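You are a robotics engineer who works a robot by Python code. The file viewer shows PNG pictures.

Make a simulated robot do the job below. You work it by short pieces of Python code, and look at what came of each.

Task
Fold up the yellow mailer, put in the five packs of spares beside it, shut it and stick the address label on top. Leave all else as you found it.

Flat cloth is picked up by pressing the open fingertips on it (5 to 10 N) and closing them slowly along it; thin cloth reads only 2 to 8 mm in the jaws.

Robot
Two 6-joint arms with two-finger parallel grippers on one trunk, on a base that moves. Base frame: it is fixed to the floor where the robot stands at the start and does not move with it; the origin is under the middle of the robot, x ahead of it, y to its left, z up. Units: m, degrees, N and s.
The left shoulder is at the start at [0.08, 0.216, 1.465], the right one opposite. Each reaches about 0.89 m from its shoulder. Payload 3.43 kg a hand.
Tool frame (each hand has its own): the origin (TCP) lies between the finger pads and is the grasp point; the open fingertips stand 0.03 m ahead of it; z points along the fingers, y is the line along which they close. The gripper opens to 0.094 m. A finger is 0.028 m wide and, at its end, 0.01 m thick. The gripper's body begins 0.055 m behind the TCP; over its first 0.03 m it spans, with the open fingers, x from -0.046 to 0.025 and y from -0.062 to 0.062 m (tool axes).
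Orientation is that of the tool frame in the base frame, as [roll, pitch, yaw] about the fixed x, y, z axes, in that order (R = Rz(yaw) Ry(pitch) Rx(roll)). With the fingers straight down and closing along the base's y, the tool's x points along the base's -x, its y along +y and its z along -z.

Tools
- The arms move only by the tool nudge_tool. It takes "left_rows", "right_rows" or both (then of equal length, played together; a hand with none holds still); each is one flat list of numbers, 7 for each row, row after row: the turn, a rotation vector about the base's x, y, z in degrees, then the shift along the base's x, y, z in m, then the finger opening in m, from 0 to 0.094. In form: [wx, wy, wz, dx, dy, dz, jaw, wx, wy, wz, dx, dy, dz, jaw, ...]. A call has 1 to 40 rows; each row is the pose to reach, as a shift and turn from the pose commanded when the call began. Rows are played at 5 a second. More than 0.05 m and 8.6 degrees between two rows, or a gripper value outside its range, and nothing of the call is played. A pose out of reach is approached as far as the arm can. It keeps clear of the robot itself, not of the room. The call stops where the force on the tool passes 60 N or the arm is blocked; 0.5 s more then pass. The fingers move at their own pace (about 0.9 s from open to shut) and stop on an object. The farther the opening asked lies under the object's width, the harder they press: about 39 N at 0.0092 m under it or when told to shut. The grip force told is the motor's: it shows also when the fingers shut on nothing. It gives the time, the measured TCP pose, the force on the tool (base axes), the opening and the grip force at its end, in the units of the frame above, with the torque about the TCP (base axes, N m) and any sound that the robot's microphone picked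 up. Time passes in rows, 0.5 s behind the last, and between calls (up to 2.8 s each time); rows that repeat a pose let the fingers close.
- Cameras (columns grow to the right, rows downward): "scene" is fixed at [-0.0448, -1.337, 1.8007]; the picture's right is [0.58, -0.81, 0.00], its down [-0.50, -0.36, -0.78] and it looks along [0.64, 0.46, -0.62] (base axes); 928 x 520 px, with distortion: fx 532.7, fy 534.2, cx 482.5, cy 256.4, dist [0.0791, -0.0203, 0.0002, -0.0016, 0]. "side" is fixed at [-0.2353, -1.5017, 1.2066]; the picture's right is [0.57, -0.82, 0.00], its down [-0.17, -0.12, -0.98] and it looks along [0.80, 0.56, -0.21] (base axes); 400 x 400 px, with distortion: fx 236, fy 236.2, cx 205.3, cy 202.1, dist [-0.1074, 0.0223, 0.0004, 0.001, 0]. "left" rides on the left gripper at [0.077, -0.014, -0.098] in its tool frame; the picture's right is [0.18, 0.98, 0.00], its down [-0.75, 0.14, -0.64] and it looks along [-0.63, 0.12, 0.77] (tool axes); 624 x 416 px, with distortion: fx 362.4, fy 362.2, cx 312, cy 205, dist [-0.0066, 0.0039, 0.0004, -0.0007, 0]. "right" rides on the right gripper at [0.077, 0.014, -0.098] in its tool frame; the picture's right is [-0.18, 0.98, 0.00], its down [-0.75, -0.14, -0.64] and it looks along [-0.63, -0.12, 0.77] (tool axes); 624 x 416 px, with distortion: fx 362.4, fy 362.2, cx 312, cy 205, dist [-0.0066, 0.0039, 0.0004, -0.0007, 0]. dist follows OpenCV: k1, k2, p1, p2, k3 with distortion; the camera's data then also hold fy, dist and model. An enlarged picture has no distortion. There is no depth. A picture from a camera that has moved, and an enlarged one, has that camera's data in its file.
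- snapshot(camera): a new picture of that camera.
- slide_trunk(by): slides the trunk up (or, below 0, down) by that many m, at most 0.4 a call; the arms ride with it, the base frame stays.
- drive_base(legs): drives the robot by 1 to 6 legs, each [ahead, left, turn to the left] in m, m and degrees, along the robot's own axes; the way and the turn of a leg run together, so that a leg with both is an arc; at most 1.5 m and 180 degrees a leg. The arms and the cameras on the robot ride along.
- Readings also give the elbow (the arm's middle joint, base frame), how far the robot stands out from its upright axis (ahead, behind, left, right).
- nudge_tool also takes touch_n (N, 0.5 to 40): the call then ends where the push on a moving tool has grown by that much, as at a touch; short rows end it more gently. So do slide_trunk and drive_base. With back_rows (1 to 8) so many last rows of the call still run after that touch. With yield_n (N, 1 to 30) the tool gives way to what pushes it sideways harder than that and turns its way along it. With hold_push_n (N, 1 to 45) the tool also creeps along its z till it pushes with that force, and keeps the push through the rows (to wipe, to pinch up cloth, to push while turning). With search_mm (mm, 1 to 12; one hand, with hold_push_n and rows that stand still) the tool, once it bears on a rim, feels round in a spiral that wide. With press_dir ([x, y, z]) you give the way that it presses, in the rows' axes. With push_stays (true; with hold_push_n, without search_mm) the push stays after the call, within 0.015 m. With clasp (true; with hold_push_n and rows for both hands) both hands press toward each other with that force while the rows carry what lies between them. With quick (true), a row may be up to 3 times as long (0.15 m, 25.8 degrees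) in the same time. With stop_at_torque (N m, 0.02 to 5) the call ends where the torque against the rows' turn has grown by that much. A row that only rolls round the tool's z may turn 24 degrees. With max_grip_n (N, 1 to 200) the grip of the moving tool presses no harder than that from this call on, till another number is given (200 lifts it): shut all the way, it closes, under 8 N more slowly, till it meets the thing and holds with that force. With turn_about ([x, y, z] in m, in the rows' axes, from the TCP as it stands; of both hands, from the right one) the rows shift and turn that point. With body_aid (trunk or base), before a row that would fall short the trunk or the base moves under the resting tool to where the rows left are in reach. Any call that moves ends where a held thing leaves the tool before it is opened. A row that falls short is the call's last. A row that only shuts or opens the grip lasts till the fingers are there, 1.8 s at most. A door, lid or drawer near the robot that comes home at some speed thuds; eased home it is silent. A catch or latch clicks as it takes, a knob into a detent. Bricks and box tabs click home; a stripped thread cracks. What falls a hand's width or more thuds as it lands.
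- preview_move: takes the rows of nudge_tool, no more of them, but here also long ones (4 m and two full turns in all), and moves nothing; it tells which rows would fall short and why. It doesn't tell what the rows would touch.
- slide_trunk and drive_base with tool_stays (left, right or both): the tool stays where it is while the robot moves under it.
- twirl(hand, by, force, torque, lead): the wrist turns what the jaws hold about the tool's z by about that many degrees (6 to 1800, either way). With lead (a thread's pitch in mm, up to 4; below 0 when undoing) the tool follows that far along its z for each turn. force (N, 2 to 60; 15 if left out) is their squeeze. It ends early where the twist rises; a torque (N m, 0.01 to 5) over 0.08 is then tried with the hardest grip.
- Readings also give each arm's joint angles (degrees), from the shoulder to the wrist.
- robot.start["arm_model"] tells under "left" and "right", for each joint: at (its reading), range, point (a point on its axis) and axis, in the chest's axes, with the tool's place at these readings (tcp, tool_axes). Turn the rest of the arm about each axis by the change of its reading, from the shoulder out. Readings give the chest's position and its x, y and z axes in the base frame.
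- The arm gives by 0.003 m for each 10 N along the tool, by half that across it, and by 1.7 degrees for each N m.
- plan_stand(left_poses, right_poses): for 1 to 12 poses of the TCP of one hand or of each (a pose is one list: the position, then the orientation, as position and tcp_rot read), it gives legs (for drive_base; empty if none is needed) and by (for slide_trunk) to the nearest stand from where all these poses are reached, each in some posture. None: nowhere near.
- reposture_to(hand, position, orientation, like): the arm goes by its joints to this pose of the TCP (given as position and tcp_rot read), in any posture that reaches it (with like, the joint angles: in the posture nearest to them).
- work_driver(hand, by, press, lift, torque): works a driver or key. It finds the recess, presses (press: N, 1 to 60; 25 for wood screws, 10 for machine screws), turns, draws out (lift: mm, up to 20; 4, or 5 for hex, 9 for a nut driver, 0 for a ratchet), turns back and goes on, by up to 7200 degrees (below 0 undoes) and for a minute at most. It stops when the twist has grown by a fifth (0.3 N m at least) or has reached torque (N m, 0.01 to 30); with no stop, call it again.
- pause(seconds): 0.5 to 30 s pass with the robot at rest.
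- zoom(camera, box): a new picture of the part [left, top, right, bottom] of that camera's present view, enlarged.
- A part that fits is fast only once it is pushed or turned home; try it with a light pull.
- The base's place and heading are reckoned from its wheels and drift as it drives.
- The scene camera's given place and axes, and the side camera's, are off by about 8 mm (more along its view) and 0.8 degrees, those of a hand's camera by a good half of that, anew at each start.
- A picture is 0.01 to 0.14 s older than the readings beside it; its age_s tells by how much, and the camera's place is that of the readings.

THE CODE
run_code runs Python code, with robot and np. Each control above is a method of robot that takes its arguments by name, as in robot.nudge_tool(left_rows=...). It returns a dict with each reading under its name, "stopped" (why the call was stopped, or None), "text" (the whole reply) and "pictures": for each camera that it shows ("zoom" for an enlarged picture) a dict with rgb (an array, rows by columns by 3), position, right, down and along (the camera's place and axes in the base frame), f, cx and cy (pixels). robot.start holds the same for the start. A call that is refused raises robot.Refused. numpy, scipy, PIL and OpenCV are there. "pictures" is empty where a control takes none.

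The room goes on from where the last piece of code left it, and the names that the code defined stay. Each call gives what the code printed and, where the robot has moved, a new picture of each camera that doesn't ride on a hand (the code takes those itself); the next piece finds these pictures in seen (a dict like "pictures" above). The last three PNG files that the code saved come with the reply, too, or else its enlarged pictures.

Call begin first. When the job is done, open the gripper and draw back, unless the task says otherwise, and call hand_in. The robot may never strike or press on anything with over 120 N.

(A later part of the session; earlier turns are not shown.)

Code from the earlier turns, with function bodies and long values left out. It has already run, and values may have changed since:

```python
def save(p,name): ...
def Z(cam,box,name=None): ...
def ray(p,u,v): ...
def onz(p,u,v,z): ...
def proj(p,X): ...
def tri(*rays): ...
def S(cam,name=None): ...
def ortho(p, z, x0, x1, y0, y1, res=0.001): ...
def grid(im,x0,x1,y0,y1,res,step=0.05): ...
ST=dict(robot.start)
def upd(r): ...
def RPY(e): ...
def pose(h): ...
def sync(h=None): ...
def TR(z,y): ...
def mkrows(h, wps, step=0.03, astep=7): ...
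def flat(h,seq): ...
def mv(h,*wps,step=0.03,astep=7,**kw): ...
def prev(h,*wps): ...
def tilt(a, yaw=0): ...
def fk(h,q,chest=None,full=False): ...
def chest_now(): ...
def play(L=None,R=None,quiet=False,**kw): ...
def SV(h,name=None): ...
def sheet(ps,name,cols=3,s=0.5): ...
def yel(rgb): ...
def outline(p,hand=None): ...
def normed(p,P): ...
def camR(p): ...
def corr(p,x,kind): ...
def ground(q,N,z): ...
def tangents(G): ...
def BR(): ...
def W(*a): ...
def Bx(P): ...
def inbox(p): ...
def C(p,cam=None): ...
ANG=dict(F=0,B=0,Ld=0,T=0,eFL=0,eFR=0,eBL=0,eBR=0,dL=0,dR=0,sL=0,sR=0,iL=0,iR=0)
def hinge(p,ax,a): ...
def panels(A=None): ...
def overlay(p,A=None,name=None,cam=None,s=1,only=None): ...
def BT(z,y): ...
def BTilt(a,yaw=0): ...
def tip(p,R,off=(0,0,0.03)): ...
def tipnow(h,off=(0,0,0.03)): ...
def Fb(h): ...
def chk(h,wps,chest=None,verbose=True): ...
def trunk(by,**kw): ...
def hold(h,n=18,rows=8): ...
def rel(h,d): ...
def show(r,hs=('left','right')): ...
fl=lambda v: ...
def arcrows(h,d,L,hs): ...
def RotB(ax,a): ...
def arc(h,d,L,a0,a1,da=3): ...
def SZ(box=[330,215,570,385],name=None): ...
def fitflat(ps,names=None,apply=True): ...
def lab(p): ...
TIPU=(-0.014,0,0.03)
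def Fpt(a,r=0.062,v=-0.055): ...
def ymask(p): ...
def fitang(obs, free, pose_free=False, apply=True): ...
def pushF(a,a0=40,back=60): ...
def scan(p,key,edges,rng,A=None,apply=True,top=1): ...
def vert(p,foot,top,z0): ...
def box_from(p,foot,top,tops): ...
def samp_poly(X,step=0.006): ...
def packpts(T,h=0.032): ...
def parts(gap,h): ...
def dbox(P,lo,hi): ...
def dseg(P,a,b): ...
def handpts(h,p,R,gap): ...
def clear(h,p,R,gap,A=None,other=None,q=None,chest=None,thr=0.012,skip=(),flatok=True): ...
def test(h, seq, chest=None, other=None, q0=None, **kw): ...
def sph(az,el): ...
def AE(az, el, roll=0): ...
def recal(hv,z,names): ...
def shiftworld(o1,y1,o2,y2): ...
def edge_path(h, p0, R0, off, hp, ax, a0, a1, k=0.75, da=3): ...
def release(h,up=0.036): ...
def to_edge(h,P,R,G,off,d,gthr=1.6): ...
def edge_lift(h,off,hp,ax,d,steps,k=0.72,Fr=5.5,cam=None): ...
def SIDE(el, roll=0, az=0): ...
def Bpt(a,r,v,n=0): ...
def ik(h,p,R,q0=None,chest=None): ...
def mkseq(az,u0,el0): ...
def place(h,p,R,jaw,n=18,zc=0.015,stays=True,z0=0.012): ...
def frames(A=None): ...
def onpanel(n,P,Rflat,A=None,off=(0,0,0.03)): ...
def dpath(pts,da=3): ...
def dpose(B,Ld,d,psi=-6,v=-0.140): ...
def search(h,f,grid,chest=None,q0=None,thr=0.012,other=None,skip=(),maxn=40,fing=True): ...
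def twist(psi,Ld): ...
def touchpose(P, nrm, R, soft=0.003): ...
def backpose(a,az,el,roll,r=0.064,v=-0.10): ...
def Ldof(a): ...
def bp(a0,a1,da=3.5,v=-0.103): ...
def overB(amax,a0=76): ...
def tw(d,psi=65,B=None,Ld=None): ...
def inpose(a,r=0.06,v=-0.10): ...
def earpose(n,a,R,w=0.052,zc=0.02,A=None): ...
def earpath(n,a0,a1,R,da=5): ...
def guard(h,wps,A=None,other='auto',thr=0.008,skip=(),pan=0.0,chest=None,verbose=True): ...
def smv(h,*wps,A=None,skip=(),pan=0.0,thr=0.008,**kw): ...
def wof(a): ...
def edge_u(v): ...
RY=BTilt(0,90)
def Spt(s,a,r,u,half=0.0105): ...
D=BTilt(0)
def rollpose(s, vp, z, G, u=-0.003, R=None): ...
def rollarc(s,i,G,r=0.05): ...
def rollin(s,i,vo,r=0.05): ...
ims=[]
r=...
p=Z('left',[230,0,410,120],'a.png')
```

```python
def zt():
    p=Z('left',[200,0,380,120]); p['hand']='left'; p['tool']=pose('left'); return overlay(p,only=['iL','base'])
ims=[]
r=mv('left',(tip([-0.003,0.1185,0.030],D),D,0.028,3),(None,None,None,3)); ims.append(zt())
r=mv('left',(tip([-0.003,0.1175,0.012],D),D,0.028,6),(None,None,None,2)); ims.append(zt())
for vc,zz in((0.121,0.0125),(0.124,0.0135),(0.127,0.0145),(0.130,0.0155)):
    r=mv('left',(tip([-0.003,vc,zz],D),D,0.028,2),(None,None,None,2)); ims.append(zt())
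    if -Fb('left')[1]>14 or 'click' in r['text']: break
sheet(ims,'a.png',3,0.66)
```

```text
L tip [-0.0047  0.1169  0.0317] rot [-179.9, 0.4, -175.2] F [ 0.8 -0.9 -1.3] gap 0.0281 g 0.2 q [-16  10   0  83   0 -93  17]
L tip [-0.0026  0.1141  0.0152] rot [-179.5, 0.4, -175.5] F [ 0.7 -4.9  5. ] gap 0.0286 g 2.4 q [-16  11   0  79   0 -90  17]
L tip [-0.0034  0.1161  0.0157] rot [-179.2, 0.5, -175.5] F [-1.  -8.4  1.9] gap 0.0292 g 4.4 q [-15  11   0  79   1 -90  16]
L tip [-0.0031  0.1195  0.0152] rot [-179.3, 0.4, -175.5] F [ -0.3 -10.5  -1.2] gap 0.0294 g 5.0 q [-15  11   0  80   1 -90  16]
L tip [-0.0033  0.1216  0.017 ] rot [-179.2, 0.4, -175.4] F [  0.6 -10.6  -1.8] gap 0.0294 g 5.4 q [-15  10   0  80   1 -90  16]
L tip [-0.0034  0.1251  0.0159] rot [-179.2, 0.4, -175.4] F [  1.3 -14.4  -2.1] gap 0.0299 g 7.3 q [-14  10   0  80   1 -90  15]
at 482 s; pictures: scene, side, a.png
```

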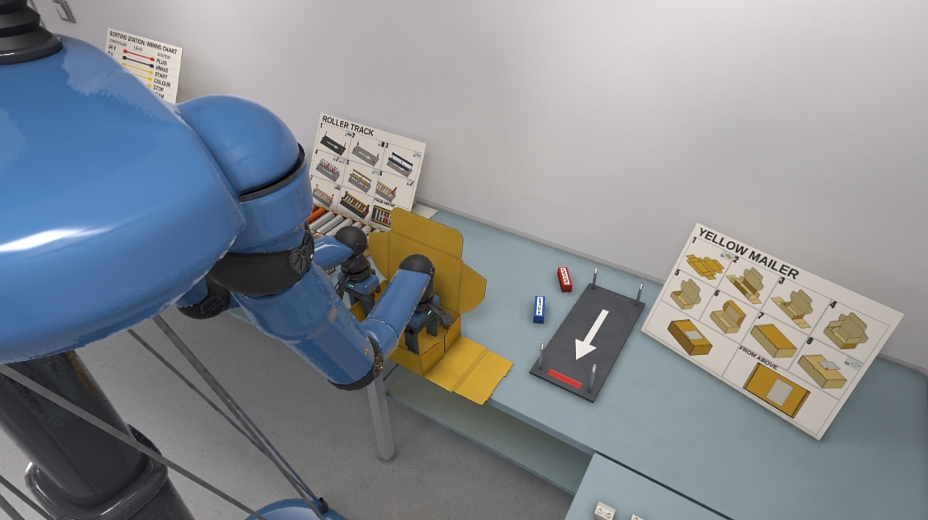

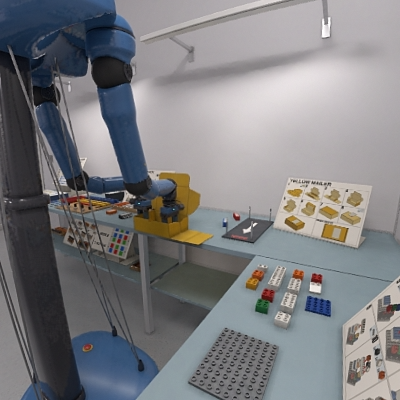

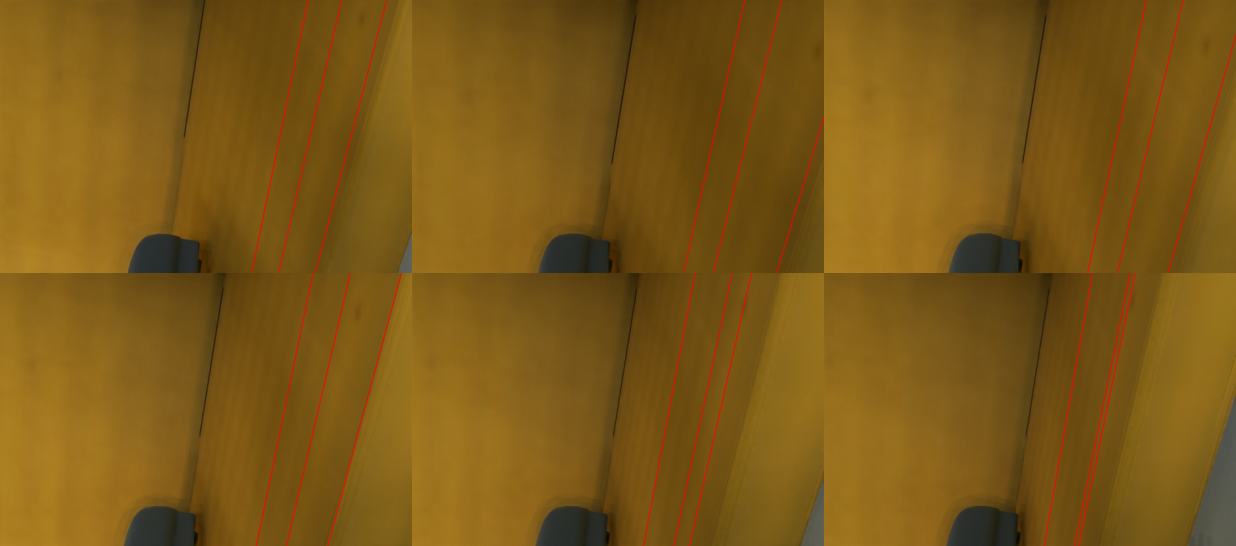

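```python
r=mv('left',(tip([-0.003,0.120,0.014],D),D,0.028,3),(None,None,None,1))
hold('right',38,6)
z=SZ([330,190,570,420]); fitflat([z],['R','base'])
Rt=RotB([1,0,0],7)*BTilt(0); PIN=(0,-0.016,0.03); ims=[]
r=mv('left',(tip([-0.003,0.104,0.012],Rt,PIN),Rt,0.032,4),(None,None,None,2)); ims.append(zt())
for vp,zz in((0.109,0.012),(0.112,0.0125),(0.115,0.013),(0.118,0.013),(0.120,0.013)):
    r=mv('left',(tip([-0.003,vp,zz],Rt,PIN),Rt,0.032,2),(None,None,None,2)); ims.append(zt()); print(tipnow('left',(0,-ST['left_finger_gap']/2,0.03)))
    if -Fb('left')[1]>19 or 'click' in r['text']: break
sheet(ims,'a.png',3,0.66)
```

```text
L tip [-0.0031  0.1203  0.0144] rot [-179.9, 0.3, -175.2] F [ 0.4 -0.2  0.3] gap 0.0277 g 0.1 q [-16  11   0  79   0 -90  17]
R tip [ 0.0051 -0.0537  0.0029] rot [-179.9, 0.2, -85.6] F [-4.9  2.5 37.6] gap 0.0658 g 0.2 q [-19  15   0  70   0 -86 -72]
fit [0.0019 0.0024] -0.47581473756282777 307 1857 0.35325246405979027
{'o': array([ 0.6143, -0.6344,  0.8   ]), 'yaw': np.float64(4.331858306859616)}
L tip [-0.0033  0.1182  0.0166] rot [173.0, 0.0, -175.8] F [ 0.1 -0.  -0.2] gap 0.0317 g 0.2 q [-19  13   0  76  -6 -91  19]
L tip [-0.0055  0.1221  0.0163] rot [173.1, 0.0, -175.8] F [-0.4 -1.7  0. ] gap 0.0321 g 0.8 q [-18  13   0  76  -6 -91  19]
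[-0.0056  0.1062  0.0144]
L tip [-0.0062  0.1229  0.0171] rot [173.4, -0.1, -175.8] F [-0.9 -8.2 -3.1] gap 0.033 g 3.7 q [-18  12   0  77  -6 -91  18]
[-0.0063  0.1065  0.0152]
L tip [-0.005   0.1274  0.0164] rot [173.4, -0.2, -175.8] F [-0.4 -7.1 -3.2] gap 0.0329 g 3.4 q [-17  12   0  77  -6 -92  18]
[-0.0051  0.1111  0.0145]
L tip [-0.0046  0.128   0.0167] rot [173.5, 0.0, -175.9] F [ 0.1 -7.5 -3. ] gap 0.0328 g 4.5 q [-17  12   0  77  -6 -92  18]
[-0.0046  0.1117  0.0148]
L tip [-0.0045  0.1284  0.0167] rot [173.7, -0.1, -175.9] F [ -1.1 -12.   -2.9] gap 0.0337 g 6.2 q [-17  12   0  77  -6 -91  17]
[-0.0045  0.1117  0.0148]
at 492 s; pictures: scene, side, a.png
```

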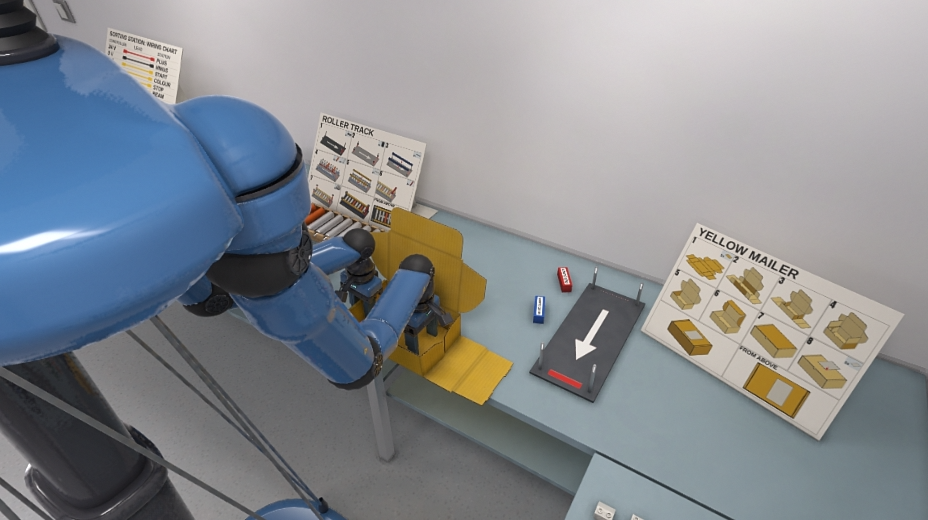

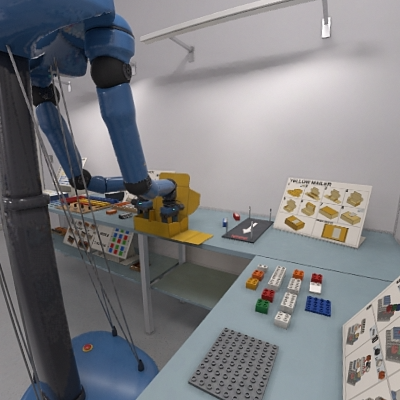

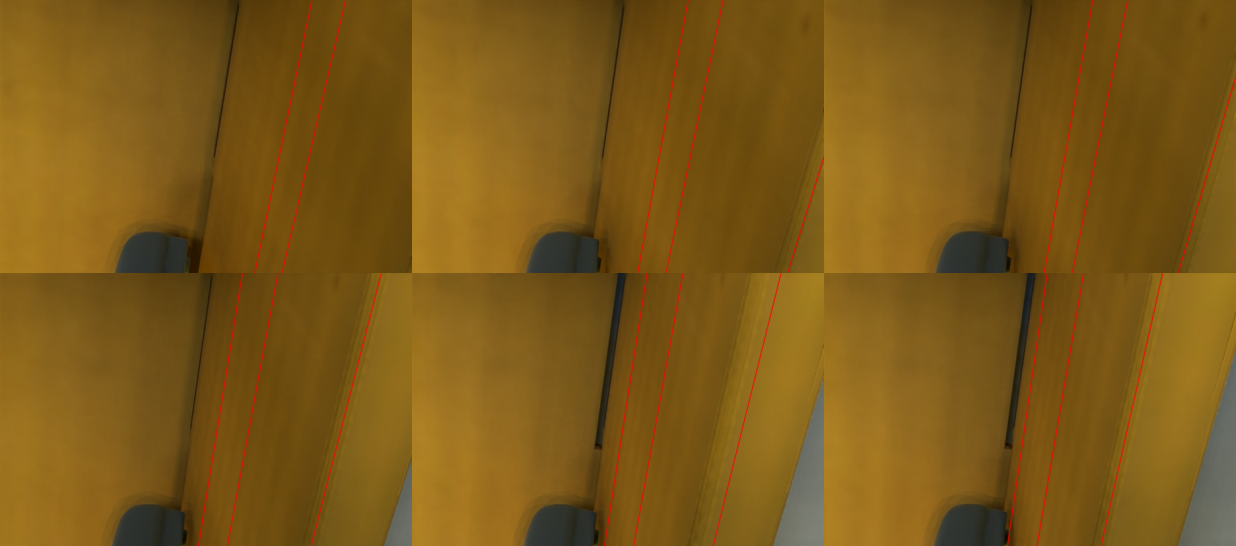

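```python
print([k for k in r.keys() if not k.startswith(('left','right'))])
ims=[]
r=mv('left',(tip([-0.003,0.120,0.007],Rt,PIN),Rt,0.032,4),(None,None,None,3)); ims.append(zt())
r=mv('left',(tip([-0.003,0.108,0.010],Rt,PIN),Rt,0.032,4),(None,None,None,3)); ims.append(zt())
r=mv('left',(tip([-0.003,0.096,0.012],Rt,PIN),Rt,0.045,4),(None,None,None,3)); ims.append(zt())
sheet(ims,'a.png',3,0.66); pl=SV('left','b.png')
```

```text
['stopped', 'text', 'time', 'trunk travel left (down, up)', 'robot x, y, heading', 'stands out', 'chest position', 'chest axes', 'pictures', 'bad']
L tip [-0.0041  0.1298  0.0141] rot [173.9, 0.0, -176.0] F [ -2.9 -10.3   6.9] gap 0.0332 g 4.9 q [-17  12   0  76  -6 -91  17]
  > heard: click, click
L tip [-0.0037  0.1221  0.0146] rot [173.0, 0.0, -175.8] F [-0.3 -0.5 -0.7] gap 0.032 g 0.1 q [-18  13   0  76  -7 -91  19]
L tip [-0.0041  0.1103  0.0161] rot [173.2, 0.2, -175.8] F [-0.7 -0.   0.2] gap 0.0452 g 0.0 q [-20  13   0  75  -6 -91  21]
at 496 s; pictures: scene, side, a.png, b.png
```

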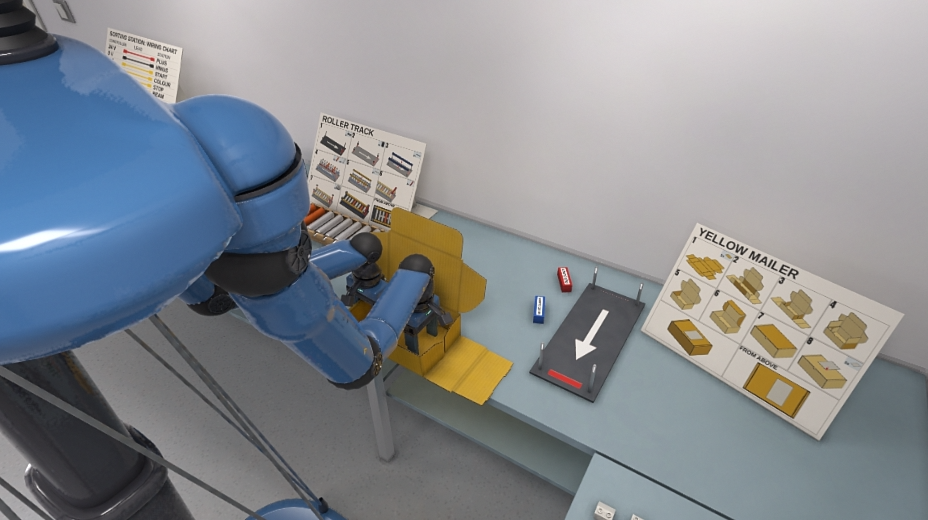

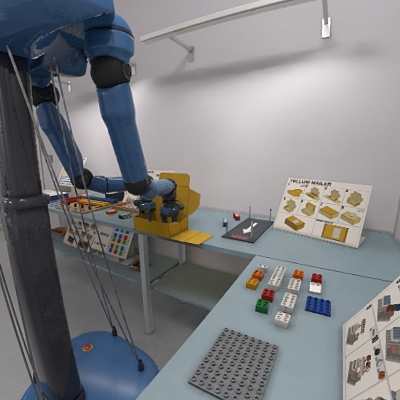

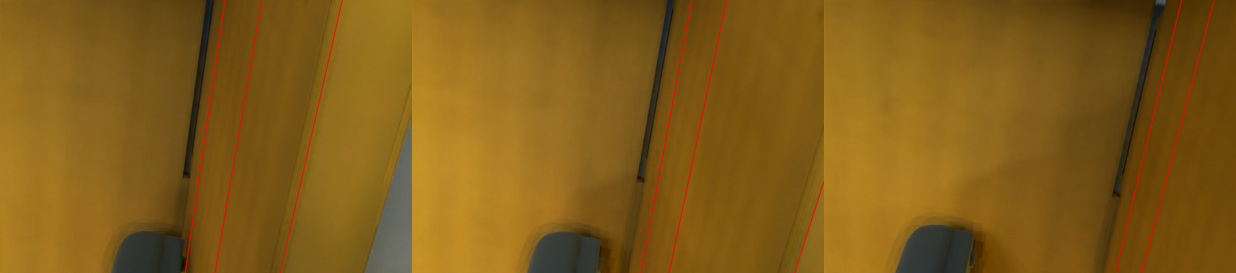

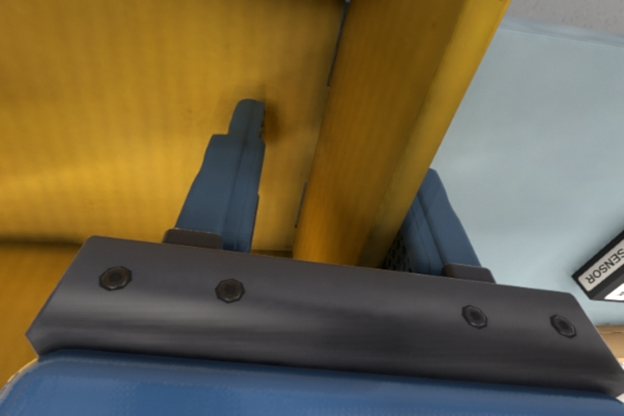

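```python
ANG.update(sL=90,iL=180,eFL=90,eBL=90)
sync('left'); D=BTilt(0); RYL=BTilt(0,-90); R45=BTilt(45)
smv('left',(tip([-0.003,0.113,0.02],D),D,0.045),(tip([-0.003,0.113,0.11],D),D,0.045),pan=-0.002,quiet=True)
release('right',0.03)
smv('right',(tip([-0.002,-0.055,0.11],RY),RY,0.03),(tip([-0.03,-0.15,0.11],RY),RY,0.0),(tip([-0.09,-0.2,0.11],R45),R45,0),quiet=True)
smv('left',(tip([-0.015,0.07,0.115],RYL),RYL,0.066),(tip([0.0,0.058,0.105],RYL),RYL,0.066),(None,None,None,2),quiet=True)
pl=SV('left'); pr=SV('right'); z=SZ([330,190,570,420]); fitflat([z,pr],['R','base'])
overlay(pl,name='a.png',s=1.5); overlay(pr,name='b.png',s=1.5); overlay(z,name='c.png'); print(edge_u(-0.18))
```

```text
fit [ 0.0012 -0.0009] -0.1964419766675914 480 3135 0.8396133739985342
{'o': array([ 0.6156, -0.6353,  0.8   ]), 'yaw': np.float64(4.135416330192025)}
-0.047412728105930925
at 508 s; pictures: scene, side, a.png, b.png, c.png
```

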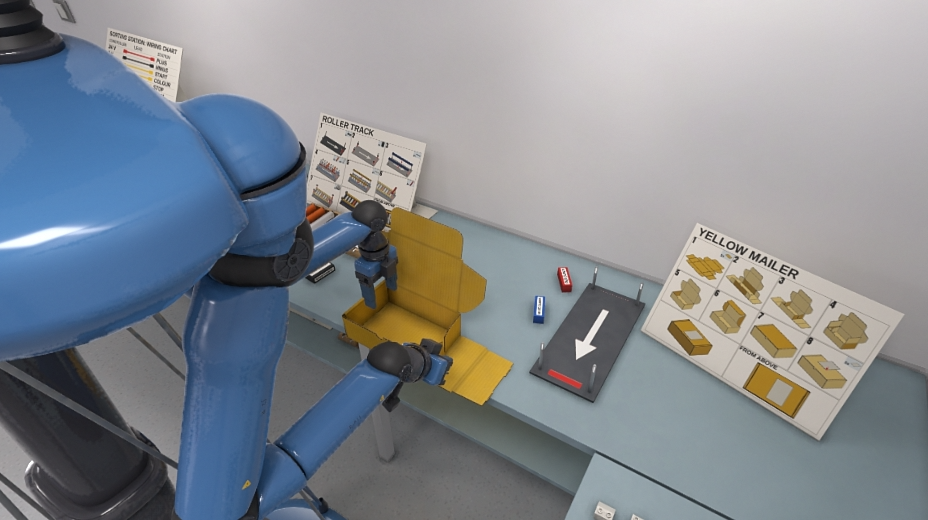

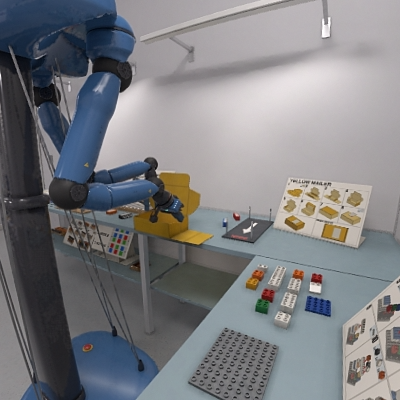

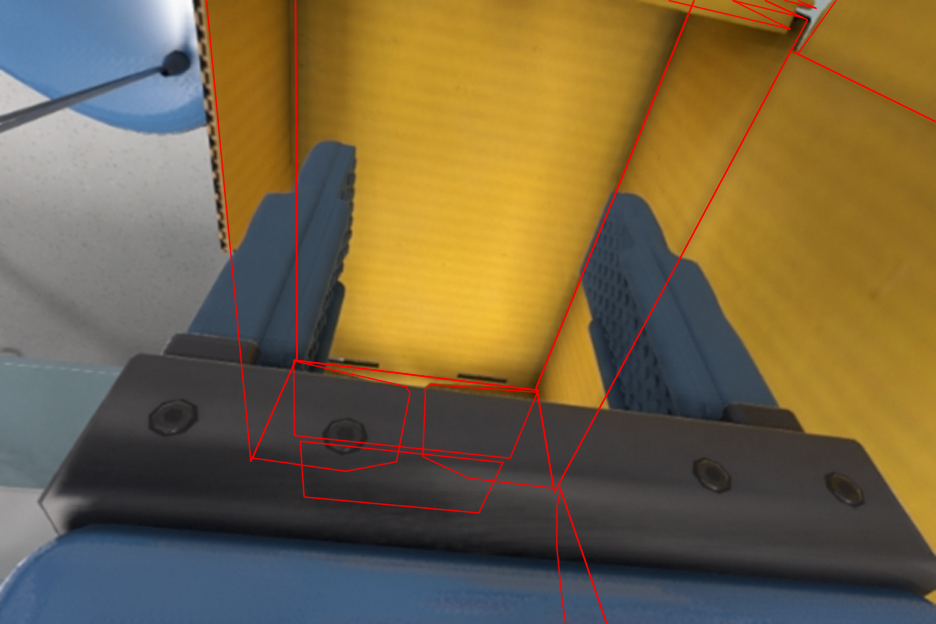

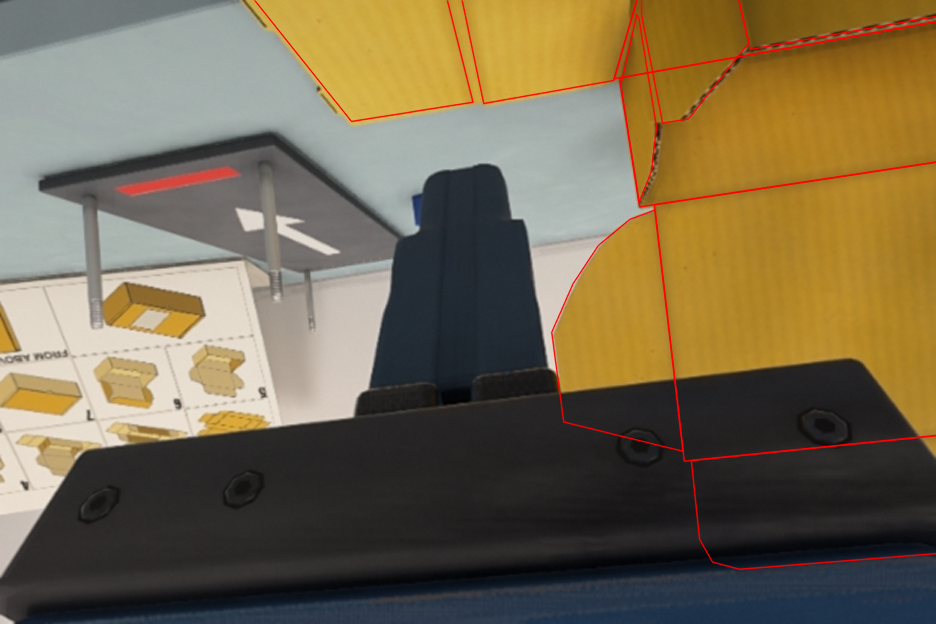

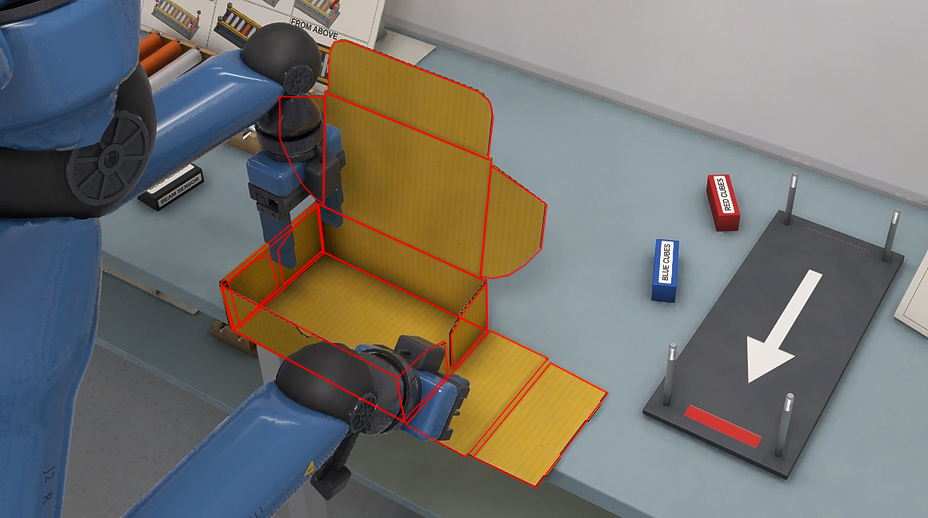

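```python
RYL=BTilt(0,-90); R45=BTilt(45); D=BTilt(0)
smv('left',(tip([0.003,0.058,0.03],RYL),RYL,0.066),quiet=True)
place('left',[0.003,0.058],RYL,0.066,n=36)
sync('right')
w=[(tip([-0.115,-0.185,0.03],R45,TIPU),R45,0),(tip([-0.10,-0.18,-0.022],R45,TIPU),R45,0),(tip([-0.063,-0.18,-0.022],R45,TIPU),R45,0)]
assert chk('right',w)
r=mv('right',w[0],quiet=True); r=mv('right',*w[1:],step=0.012); assert not r['bad']
r=mv('right',(tip([-0.063,-0.18,0.005],R45,TIPU),R45,0),(tip(Spt(-1,20,0.054,-0.062),R45,TIPU),R45,0),step=0.007); assert not r['bad']
r=mv('right',*[(tip(Spt(-1,a,0.052,-0.06),R45,TIPU),R45,0,1) for a in np.arange(25,61,5)],(None,None,None,2)); ims=[SV('right')]
r=mv('right',(tip([-0.06,-0.146,0.05],R45,TIPU),R45,0),(None,None,None,2),step=0.004)
for v in(0.141,0.137,0.134):
    r=mv('right',(tip([-0.06,-v,0.05],R45,TIPU),R45,0),(None,None,None,2),step=0.003)
    if -Fb('right')[1]>5: break
ims.append(SV('right')); z1=SZ([380,220,580,400])
r=mv('right',(tip([-0.062,-0.175,0.04],R45,TIPU),R45,0),(tip([-0.085,-0.19,0.035],R45,TIPU),R45,0),(tip([-0.125,-0.19,0.06],R45,TIPU),R45,0),(None,None,None,2),step=0.01)
pr=SV('right'); ANG['sR']=53; z=SZ([330,190,570,420])
sheet(ims+[z1['rgb'][:416,:624],overlay(pr)],'a.png',2,1.0); overlay(z,name='b.png')
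```

```text
L tip [0.0045 0.0578 0.0037] rot [-180.0, -0.1, 94.3] F [-0.2 -0.3  0.9] gap 0.066 g 0.0 q [-22  17   0  69   0 -86 -67]
  > stopped in row 6 (left hand): touch
L tip [0.0043 0.0579 0.0033] rot [180.0, -0.1, 94.2] F [-6.2  5.3 35.3] gap 0.0657 g 0.0 q [-22  17   0  68   0 -85 -67]
right ok [ -6. -22.   0.  90.  -9. -24.  12.]
R tip [-0.0697 -0.18   -0.0328] rot [179.7, 44.9, -176.2] F [0.4 0.7 0.3] gap 0.0 g 30.3 q [ -6 -21   0  90  -8 -24  11]
R tip [-0.0685 -0.1796  0.0066] rot [179.8, 44.7, -176.0] F [-2.2  0.9 -3.6] gap 0.0 g 30.1 q [ -6 -24   0  99  -7 -31  10]
R tip [-0.0664 -0.1589  0.0343] rot [179.7, 44.8, -176.2] F [-1.6 -2.1  0.4] gap 0.0 g 30.1 q [-12 -24   0 105 -13 -37  19]
R tip [-0.0673 -0.1481  0.0387] rot [179.9, 44.8, -176.1] F [-1.  -1.3 -2.5] gap 0.0 g 30.2 q [-15 -24   0 106 -16 -39  24]
R tip [-0.0666 -0.1428  0.0399] rot [179.8, 44.9, -176.2] F [-1.3 -1.5  0.7] gap 0.0 g 30.3 q [-17 -24   0 106 -18 -39  26]
R tip [-0.0656 -0.1373  0.0405] rot [179.8, 44.9, -176.2] F [ 1.6 -0.6 -0.4] gap 0.0 g 30.3 q [-18 -24   0 106 -19 -40  28]
R tip [-0.0662 -0.1345  0.0411] rot [179.8, 44.9, -176.2] F [-0.1 -0.9  1.6] gap 0.0 g 30.3 q [-19 -24   0 105 -20 -40  29]
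R tip [-0.1313 -0.192   0.0493] rot [179.6, 44.8, -176.3] F [ 0.2 -0.1  0.4] gap 0.0 g 30.8 q [ -3 -35   0 113  -3 -33   4]
at 528 s; pictures: scene, side, a.png, b.png
```

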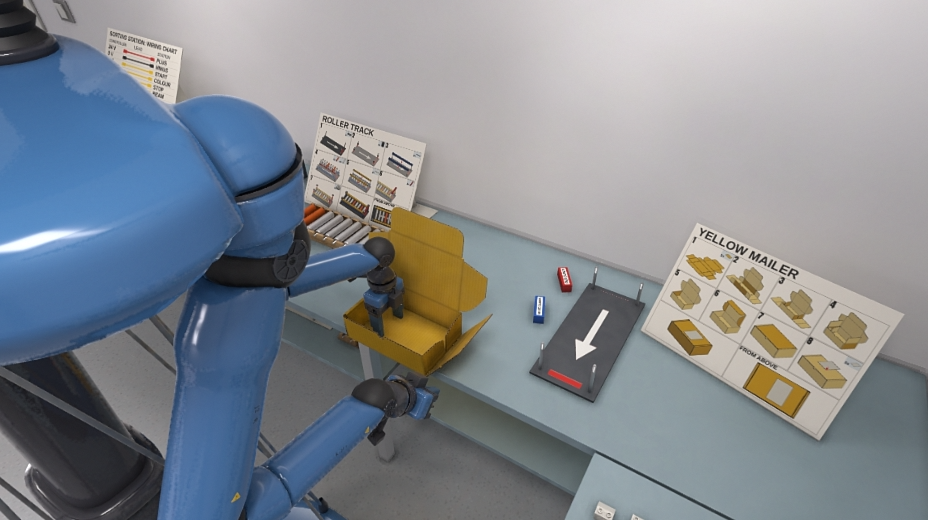

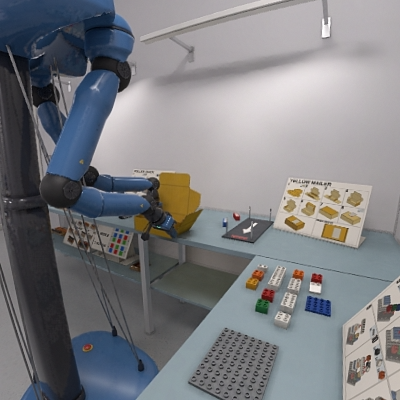

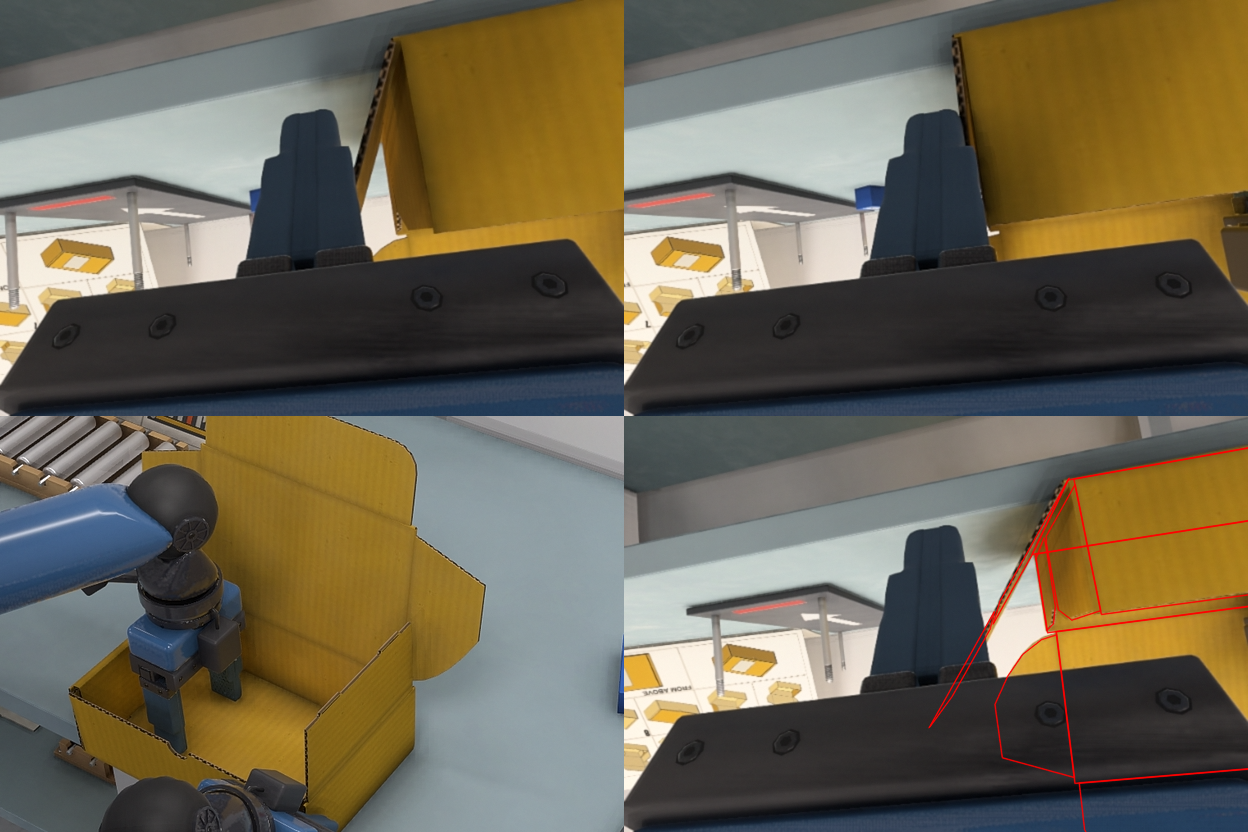

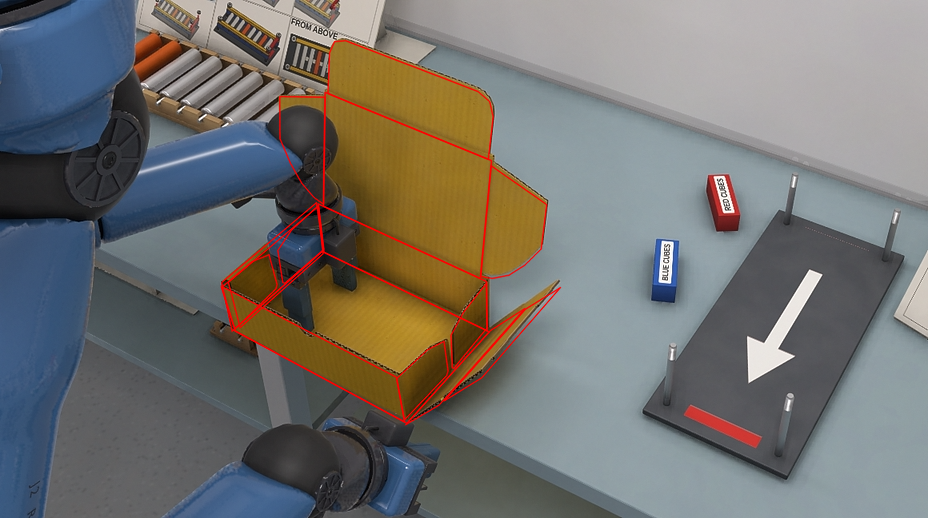

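```python
ANG['sR']=55; sync('right')
w=[(tip([-0.12,-0.27,0.10],R45),R45,0.094),rollpose(-1,0.250,0.112,0.094,R=BTilt(10),u=-0.04),rollpose(-1,0.243,0.109,0.094)]
r=smv('right',*w,pan=0.004,quiet=True)
w=[rollpose(-1,0.19,0.118,0.094),rollpose(-1,0.14,0.125,0.094),rollarc(-1,25,0.094)]
ims=[]; sk=dict(skip=('sR','iR'),pan=-0.1)
r=smv('right',*w,(None,None,None,2),step=0.008,**sk); assert np.linalg.norm(Fb('right'))<8
r=smv('right',*[(*rollarc(-1,i,0.094),1) for i in np.arange(30,61,5)],(None,None,None,2),**sk); ims+=[SV('right')]; assert np.linalg.norm(Fb('right'))<8
r=smv('right',*[(*rollarc(-1,i,0.094),1) for i in np.arange(65,96,5)],(None,None,None,2),**sk); ims+=[SV('right')]; assert np.linalg.norm(Fb('right'))<8
r=smv('right',*[(*rollin(-1,i,vo),1) for i,vo in zip(np.arange(100,126,5),np.linspace(0.158,0.138,6))],(None,None,None,3),**sk); ims+=[SV('right')]; assert np.linalg.norm(Fb('right'))<8
r=smv('right',*[(*rollin(-1,i,vo,rr),1) for i,vo,rr in zip(np.arange(130,151,4),np.linspace(0.135,0.130,6),np.linspace(0.051,0.056,6))],(None,None,None,3),**sk); ims+=[SV('right')]
sheet(ims,'a.png',2,1.0); z=SZ([340,220,540,400],'b.png')
```

```text
R tip [-0.1265 -0.2329  0.0753] rot [179.9, 45.1, -175.8] F [-0.1  0.1 -0.2] gap 0.094 g 0.1 q [ 15 -35   0 118  17 -40 -24]
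  > right hand out of reach, approached as far as the arm can: row 3 (row 3: the arm would meet the robot's body; short by 0.022 m and 0.0 degrees)
Traceback (most recent call last):
  File "code101", line 4, in <module>
    r=smv('right',*w,pan=0.004,quiet=True)
  File "code78", line 22, in smv
    if r['bad'] and 'touch_n' not in kw: raise RuntimeError('move ended early')
                                         ^^^^^^^^^^^^^^^^^^^^^^^^^^^^^^^^^^^^^^
RuntimeError: move ended early
at 529 s; pictures: scene, side
```

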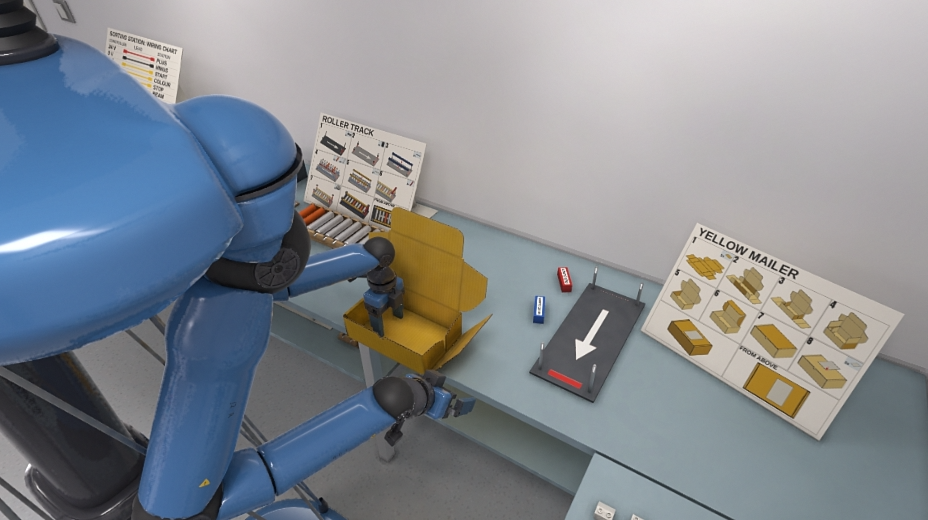

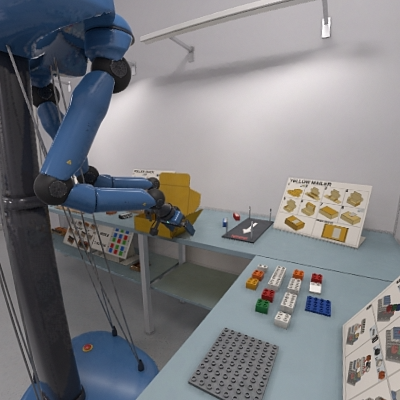

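```python
sync('right')
w=[(tip([-0.125,-0.235,0.08],BTilt(15)),BTilt(15),0.094),(tip([-0.12,-0.29,0.11],BTilt(12)),BTilt(12),0.094),rollpose(-1,0.250,0.112,0.094,R=BTilt(8),u=-0.04),rollpose(-1,0.243,0.109,0.094)]
r=smv('right',*w,pan=0.004,quiet=True)
w=[rollpose(-1,0.19,0.118,0.094),rollpose(-1,0.14,0.125,0.094),rollarc(-1,25,0.094)]
ims=[]; sk=dict(skip=('sR','iR'),pan=-0.1)
r=smv('right',*w,(None,None,None,2),step=0.008,**sk); assert np.linalg.norm(Fb('right'))<8
r=smv('right',*[(*rollarc(-1,i,0.094),1) for i in np.arange(30,61,5)],(None,None,None,2),**sk); ims+=[SV('right')]; assert np.linalg.norm(Fb('right'))<8
r=smv('right',*[(*rollarc(-1,i,0.094),1) for i in np.arange(65,96,5)],(None,None,None,2),**sk); ims+=[SV('right')]; assert np.linalg.norm(Fb('right'))<8
r=smv('right',*[(*rollin(-1,i,vo),1) for i,vo in zip(np.arange(100,126,5),np.linspace(0.158,0.138,6))],(None,None,None,3),**sk); ims+=[SV('right')]; assert np.linalg.norm(Fb('right'))<8
r=smv('right',*[(*rollin(-1,i,vo,rr),1) for i,vo,rr in zip(np.arange(130,151,4),np.linspace(0.135,0.130,6),np.linspace(0.051,0.056,6))],(None,None,None,3),**sk); ims+=[SV('right')]
sheet(ims,'a.png',2,1.0); z=SZ([340,220,540,400],'b.png')
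```

```text
R tip [-0.0037 -0.1531  0.1266] rot [-179.8, -0.2, -175.8] F [-0.1 -2.1 -0.2] gap 0.0936 g 0.0 q [  -7   12    0   98    0 -110    6]
R tip [-0.0046 -0.1287  0.108 ] rot [-179.9, -0.1, -175.8] F [ 0.7 -1.4  0.5] gap 0.0936 g 0.2 q [ -10   11    0   95    0 -107    9]
R tip [-0.0049 -0.1133  0.0787] rot [-180.0, -0.1, -175.6] F [-1.1 -1.   1.5] gap 0.0939 g 0.0 q [ -12   11    0   90    0 -102   11]
R tip [-0.0037 -0.1048  0.0539] rot [-180.0, -0.1, -175.9] F [1.8 0.3 1.8] gap 0.0618 g 0.3 q [-13  11   0  85   0 -97  12]
R tip [-0.0036 -0.106   0.0336] rot [180.0, 0.0, -175.7] F [ 1.3 -0.6  1.8] gap 0.0417 g 1.3 q [-13  11   0  82   0 -93  12]
at 545 s; pictures: scene, side, a.png, b.png
```

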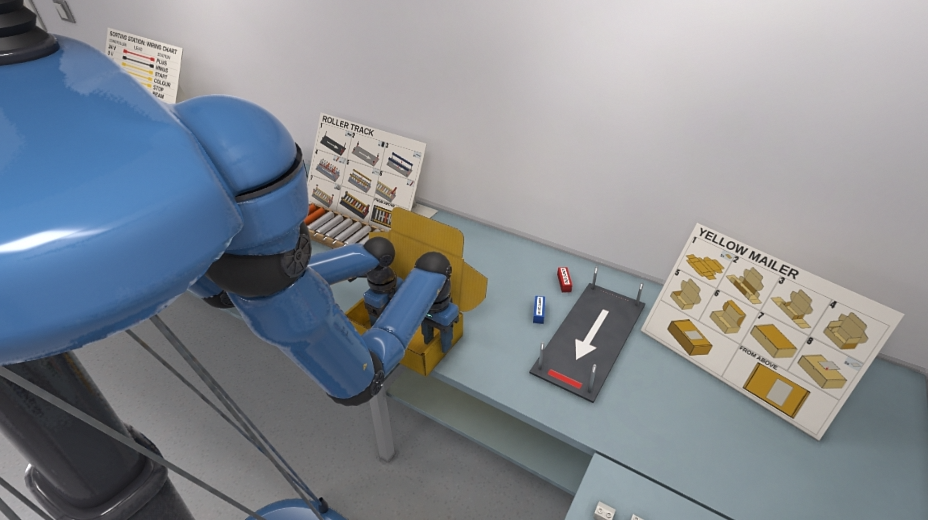

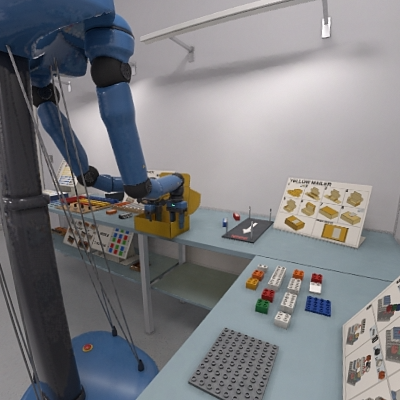

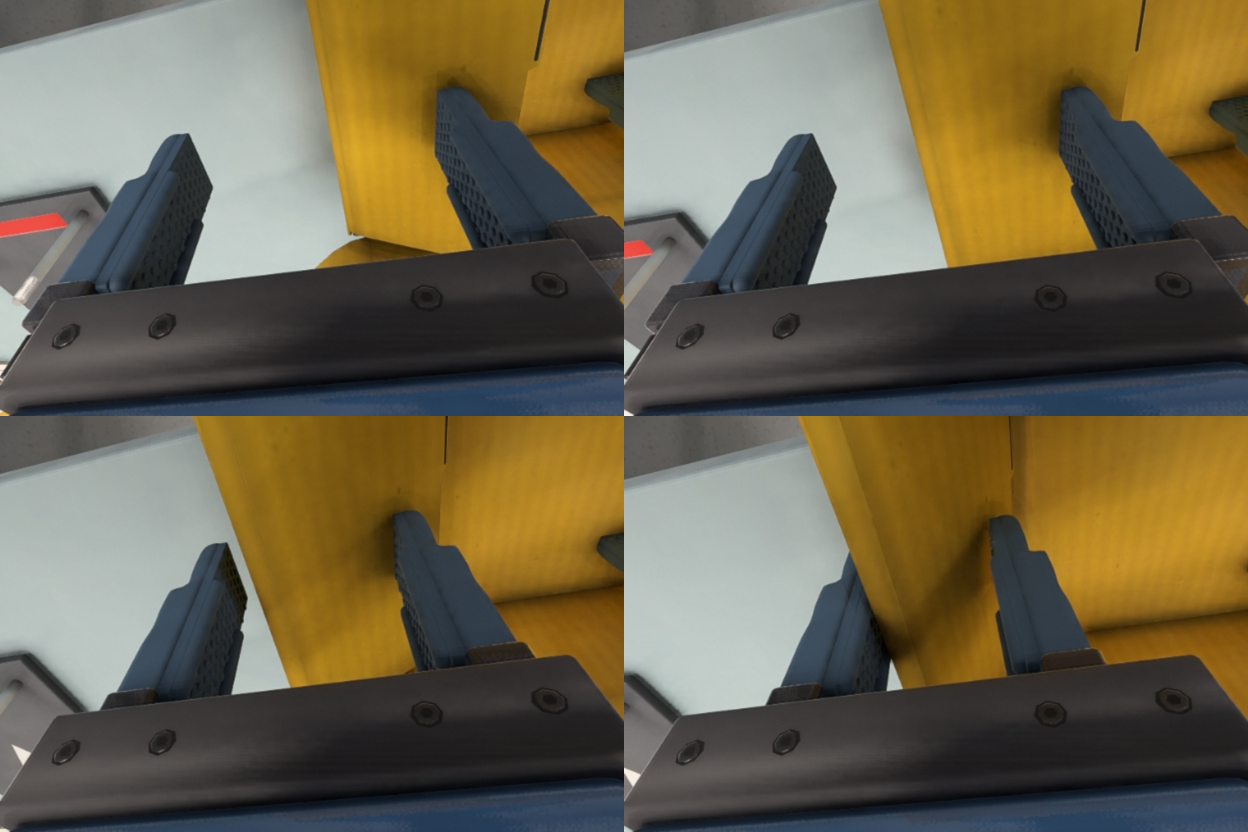

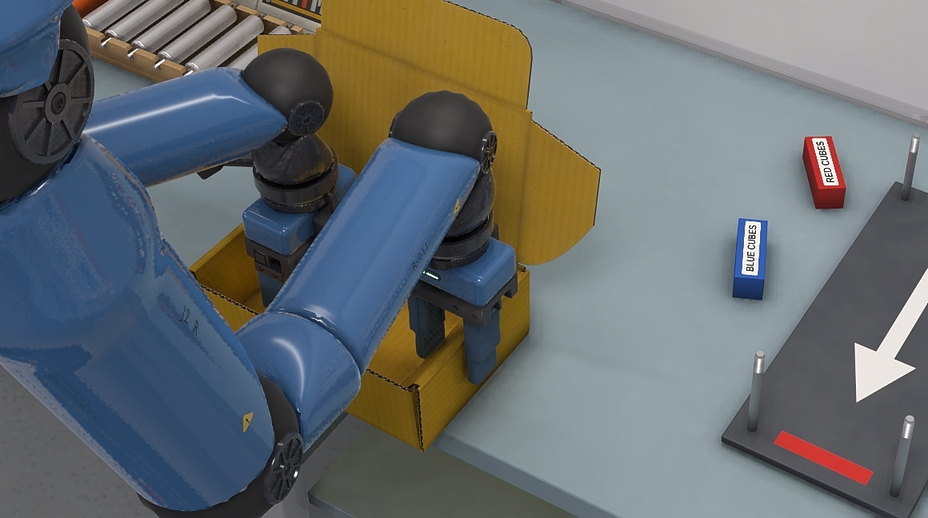

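```python
def ztr():
    p=Z('right',[250,0,430,120]); p['hand']='right'; p['tool']=pose('right'); return overlay(p,dict(sR=90,iR=180),only=['iR','base'])
ims=[]
def ppose(vp,zz,G,t): 
    R=RotB([1,0,0],-t)*BTilt(0); return tip([-0.003,-vp,zz],R,(0,G/2,0.03)),R,G
for a in((0.092,0.024,0.040,2),(0.098,0.016,0.038,5),(0.103,0.012,0.034,7)):
    r=mv('right',(*ppose(*a),4),(None,None,None,2))
ims.append(ztr()); heard=False
for vp,zz in((0.107,0.012),(0.110,0.0125),(0.113,0.013),(0.116,0.013),(0.119,0.013),(0.121,0.013)):
    r=mv('right',(*ppose(vp,zz,0.032,7),2),(None,None,None,2)); ims.append(ztr()); print(tipnow('right',(0,ST['right_finger_gap']/2,0.03)))
    heard|='click' in r['text']
    if Fb('right')[1]>18 or heard: break
sheet(ims,'a.png',4,0.5)
```

```text
R tip [-0.0026 -0.1094  0.0268] rot [-177.8, 0.0, -175.5] F [-0.5  0.2  1.8] gap 0.0404 g 0.4 q [-14  12   0  80  -2 -92  12]
R tip [-0.0044 -0.1147  0.0168] rot [-175.3, 0.0, -175.8] F [ 0.6  3.6 -0.5] gap 0.0384 g 2.3 q [-14  12   0  78  -5 -91  14]
R tip [-0.0037 -0.1146  0.0176] rot [-174.3, 0.0, -175.5] F [-1.3  8.1  4.4] gap 0.0365 g 8.3 q [-15  12   0  77  -6 -91  14]
R tip [-0.0032 -0.1167  0.0189] rot [-174.4, 0.0, -175.6] F [-1.1 12.1  4.9] gap 0.034 g 9.6 q [-14  12   0  77  -5 -91  14]
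[-0.0032 -0.0998  0.0173]
R tip [-0.0035 -0.1175  0.019 ] rot [-174.1, 0.0, -175.7] F [-0.8 16.5  4.1] gap 0.0336 g 8.0 q [-14  12   0  78  -6 -91  14]
[-0.0036 -0.1008  0.0172]
R tip [-0.0031 -0.1184  0.019 ] rot [-174.1, 0.0, -175.6] F [-1.7 18.7  6.2] gap 0.0339 g 8.4 q [-14  12   0  78  -6 -91  13]
[-0.0031 -0.1015  0.0172]
at 552 s; pictures: scene, side, a.png
```

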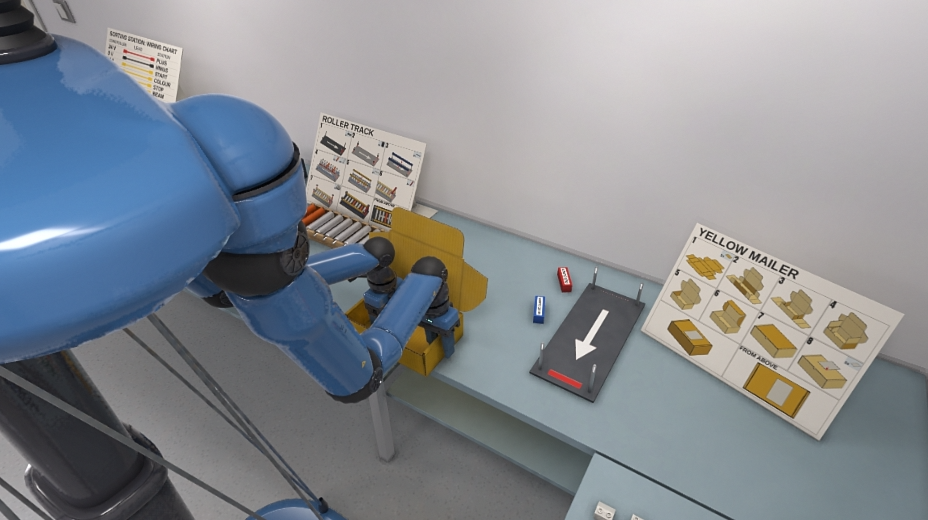

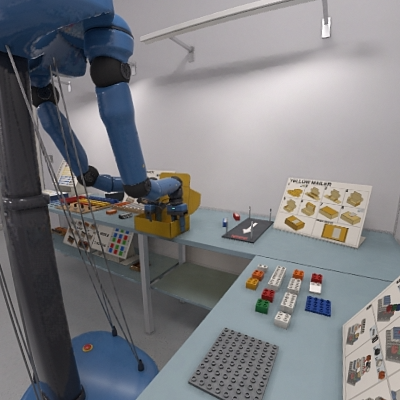

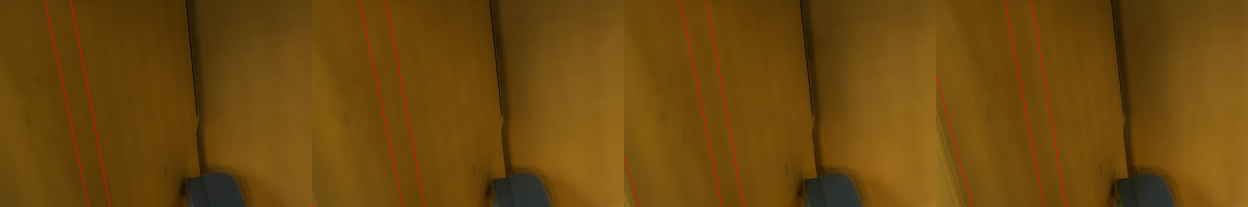

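```python
ims=[]
for vp,zz in((0.107,0.019),(0.110,0.021),(0.113,0.022)):
    r=mv('right',(*ppose(vp,zz,0.036,7),3),(None,None,None,2)); ims.append(ztr()); print(tipnow('right',(0,ST['right_finger_gap']/2,0.03)))
    if Fb('right')[1]>19 or 'click' in r['text']: break
sheet(ims,'a.png',3,0.66); z=SZ([340,220,540,400]); overlay(z,dict(sR=90,iR=175),name='b.png')
```

```text
R tip [-0.0039 -0.1221  0.0206] rot [-173.4, -0.1, -175.7] F [ 1.   4.1 -2.1] gap 0.0365 g 1.9 q [-14  12   0  79  -6 -92  14]
[-0.0039 -0.104   0.0185]
R tip [-0.0055 -0.1225  0.0241] rot [-173.6, -0.2, -175.6] F [ 0.2  9.3 -4. ] gap 0.0371 g 4.7 q [-14  12   0  79  -6 -93  13]
[-0.0055 -0.1041  0.022 ]
R tip [-0.004  -0.1258  0.0254] rot [-173.7, -0.1, -175.7] F [ 1.  11.2 -4.7] gap 0.0372 g 5.8 q [-14  12   0  79  -6 -93  12]
[-0.0041 -0.1073  0.0233]
at 556 s; pictures: scene, side, a.png, b.png
```

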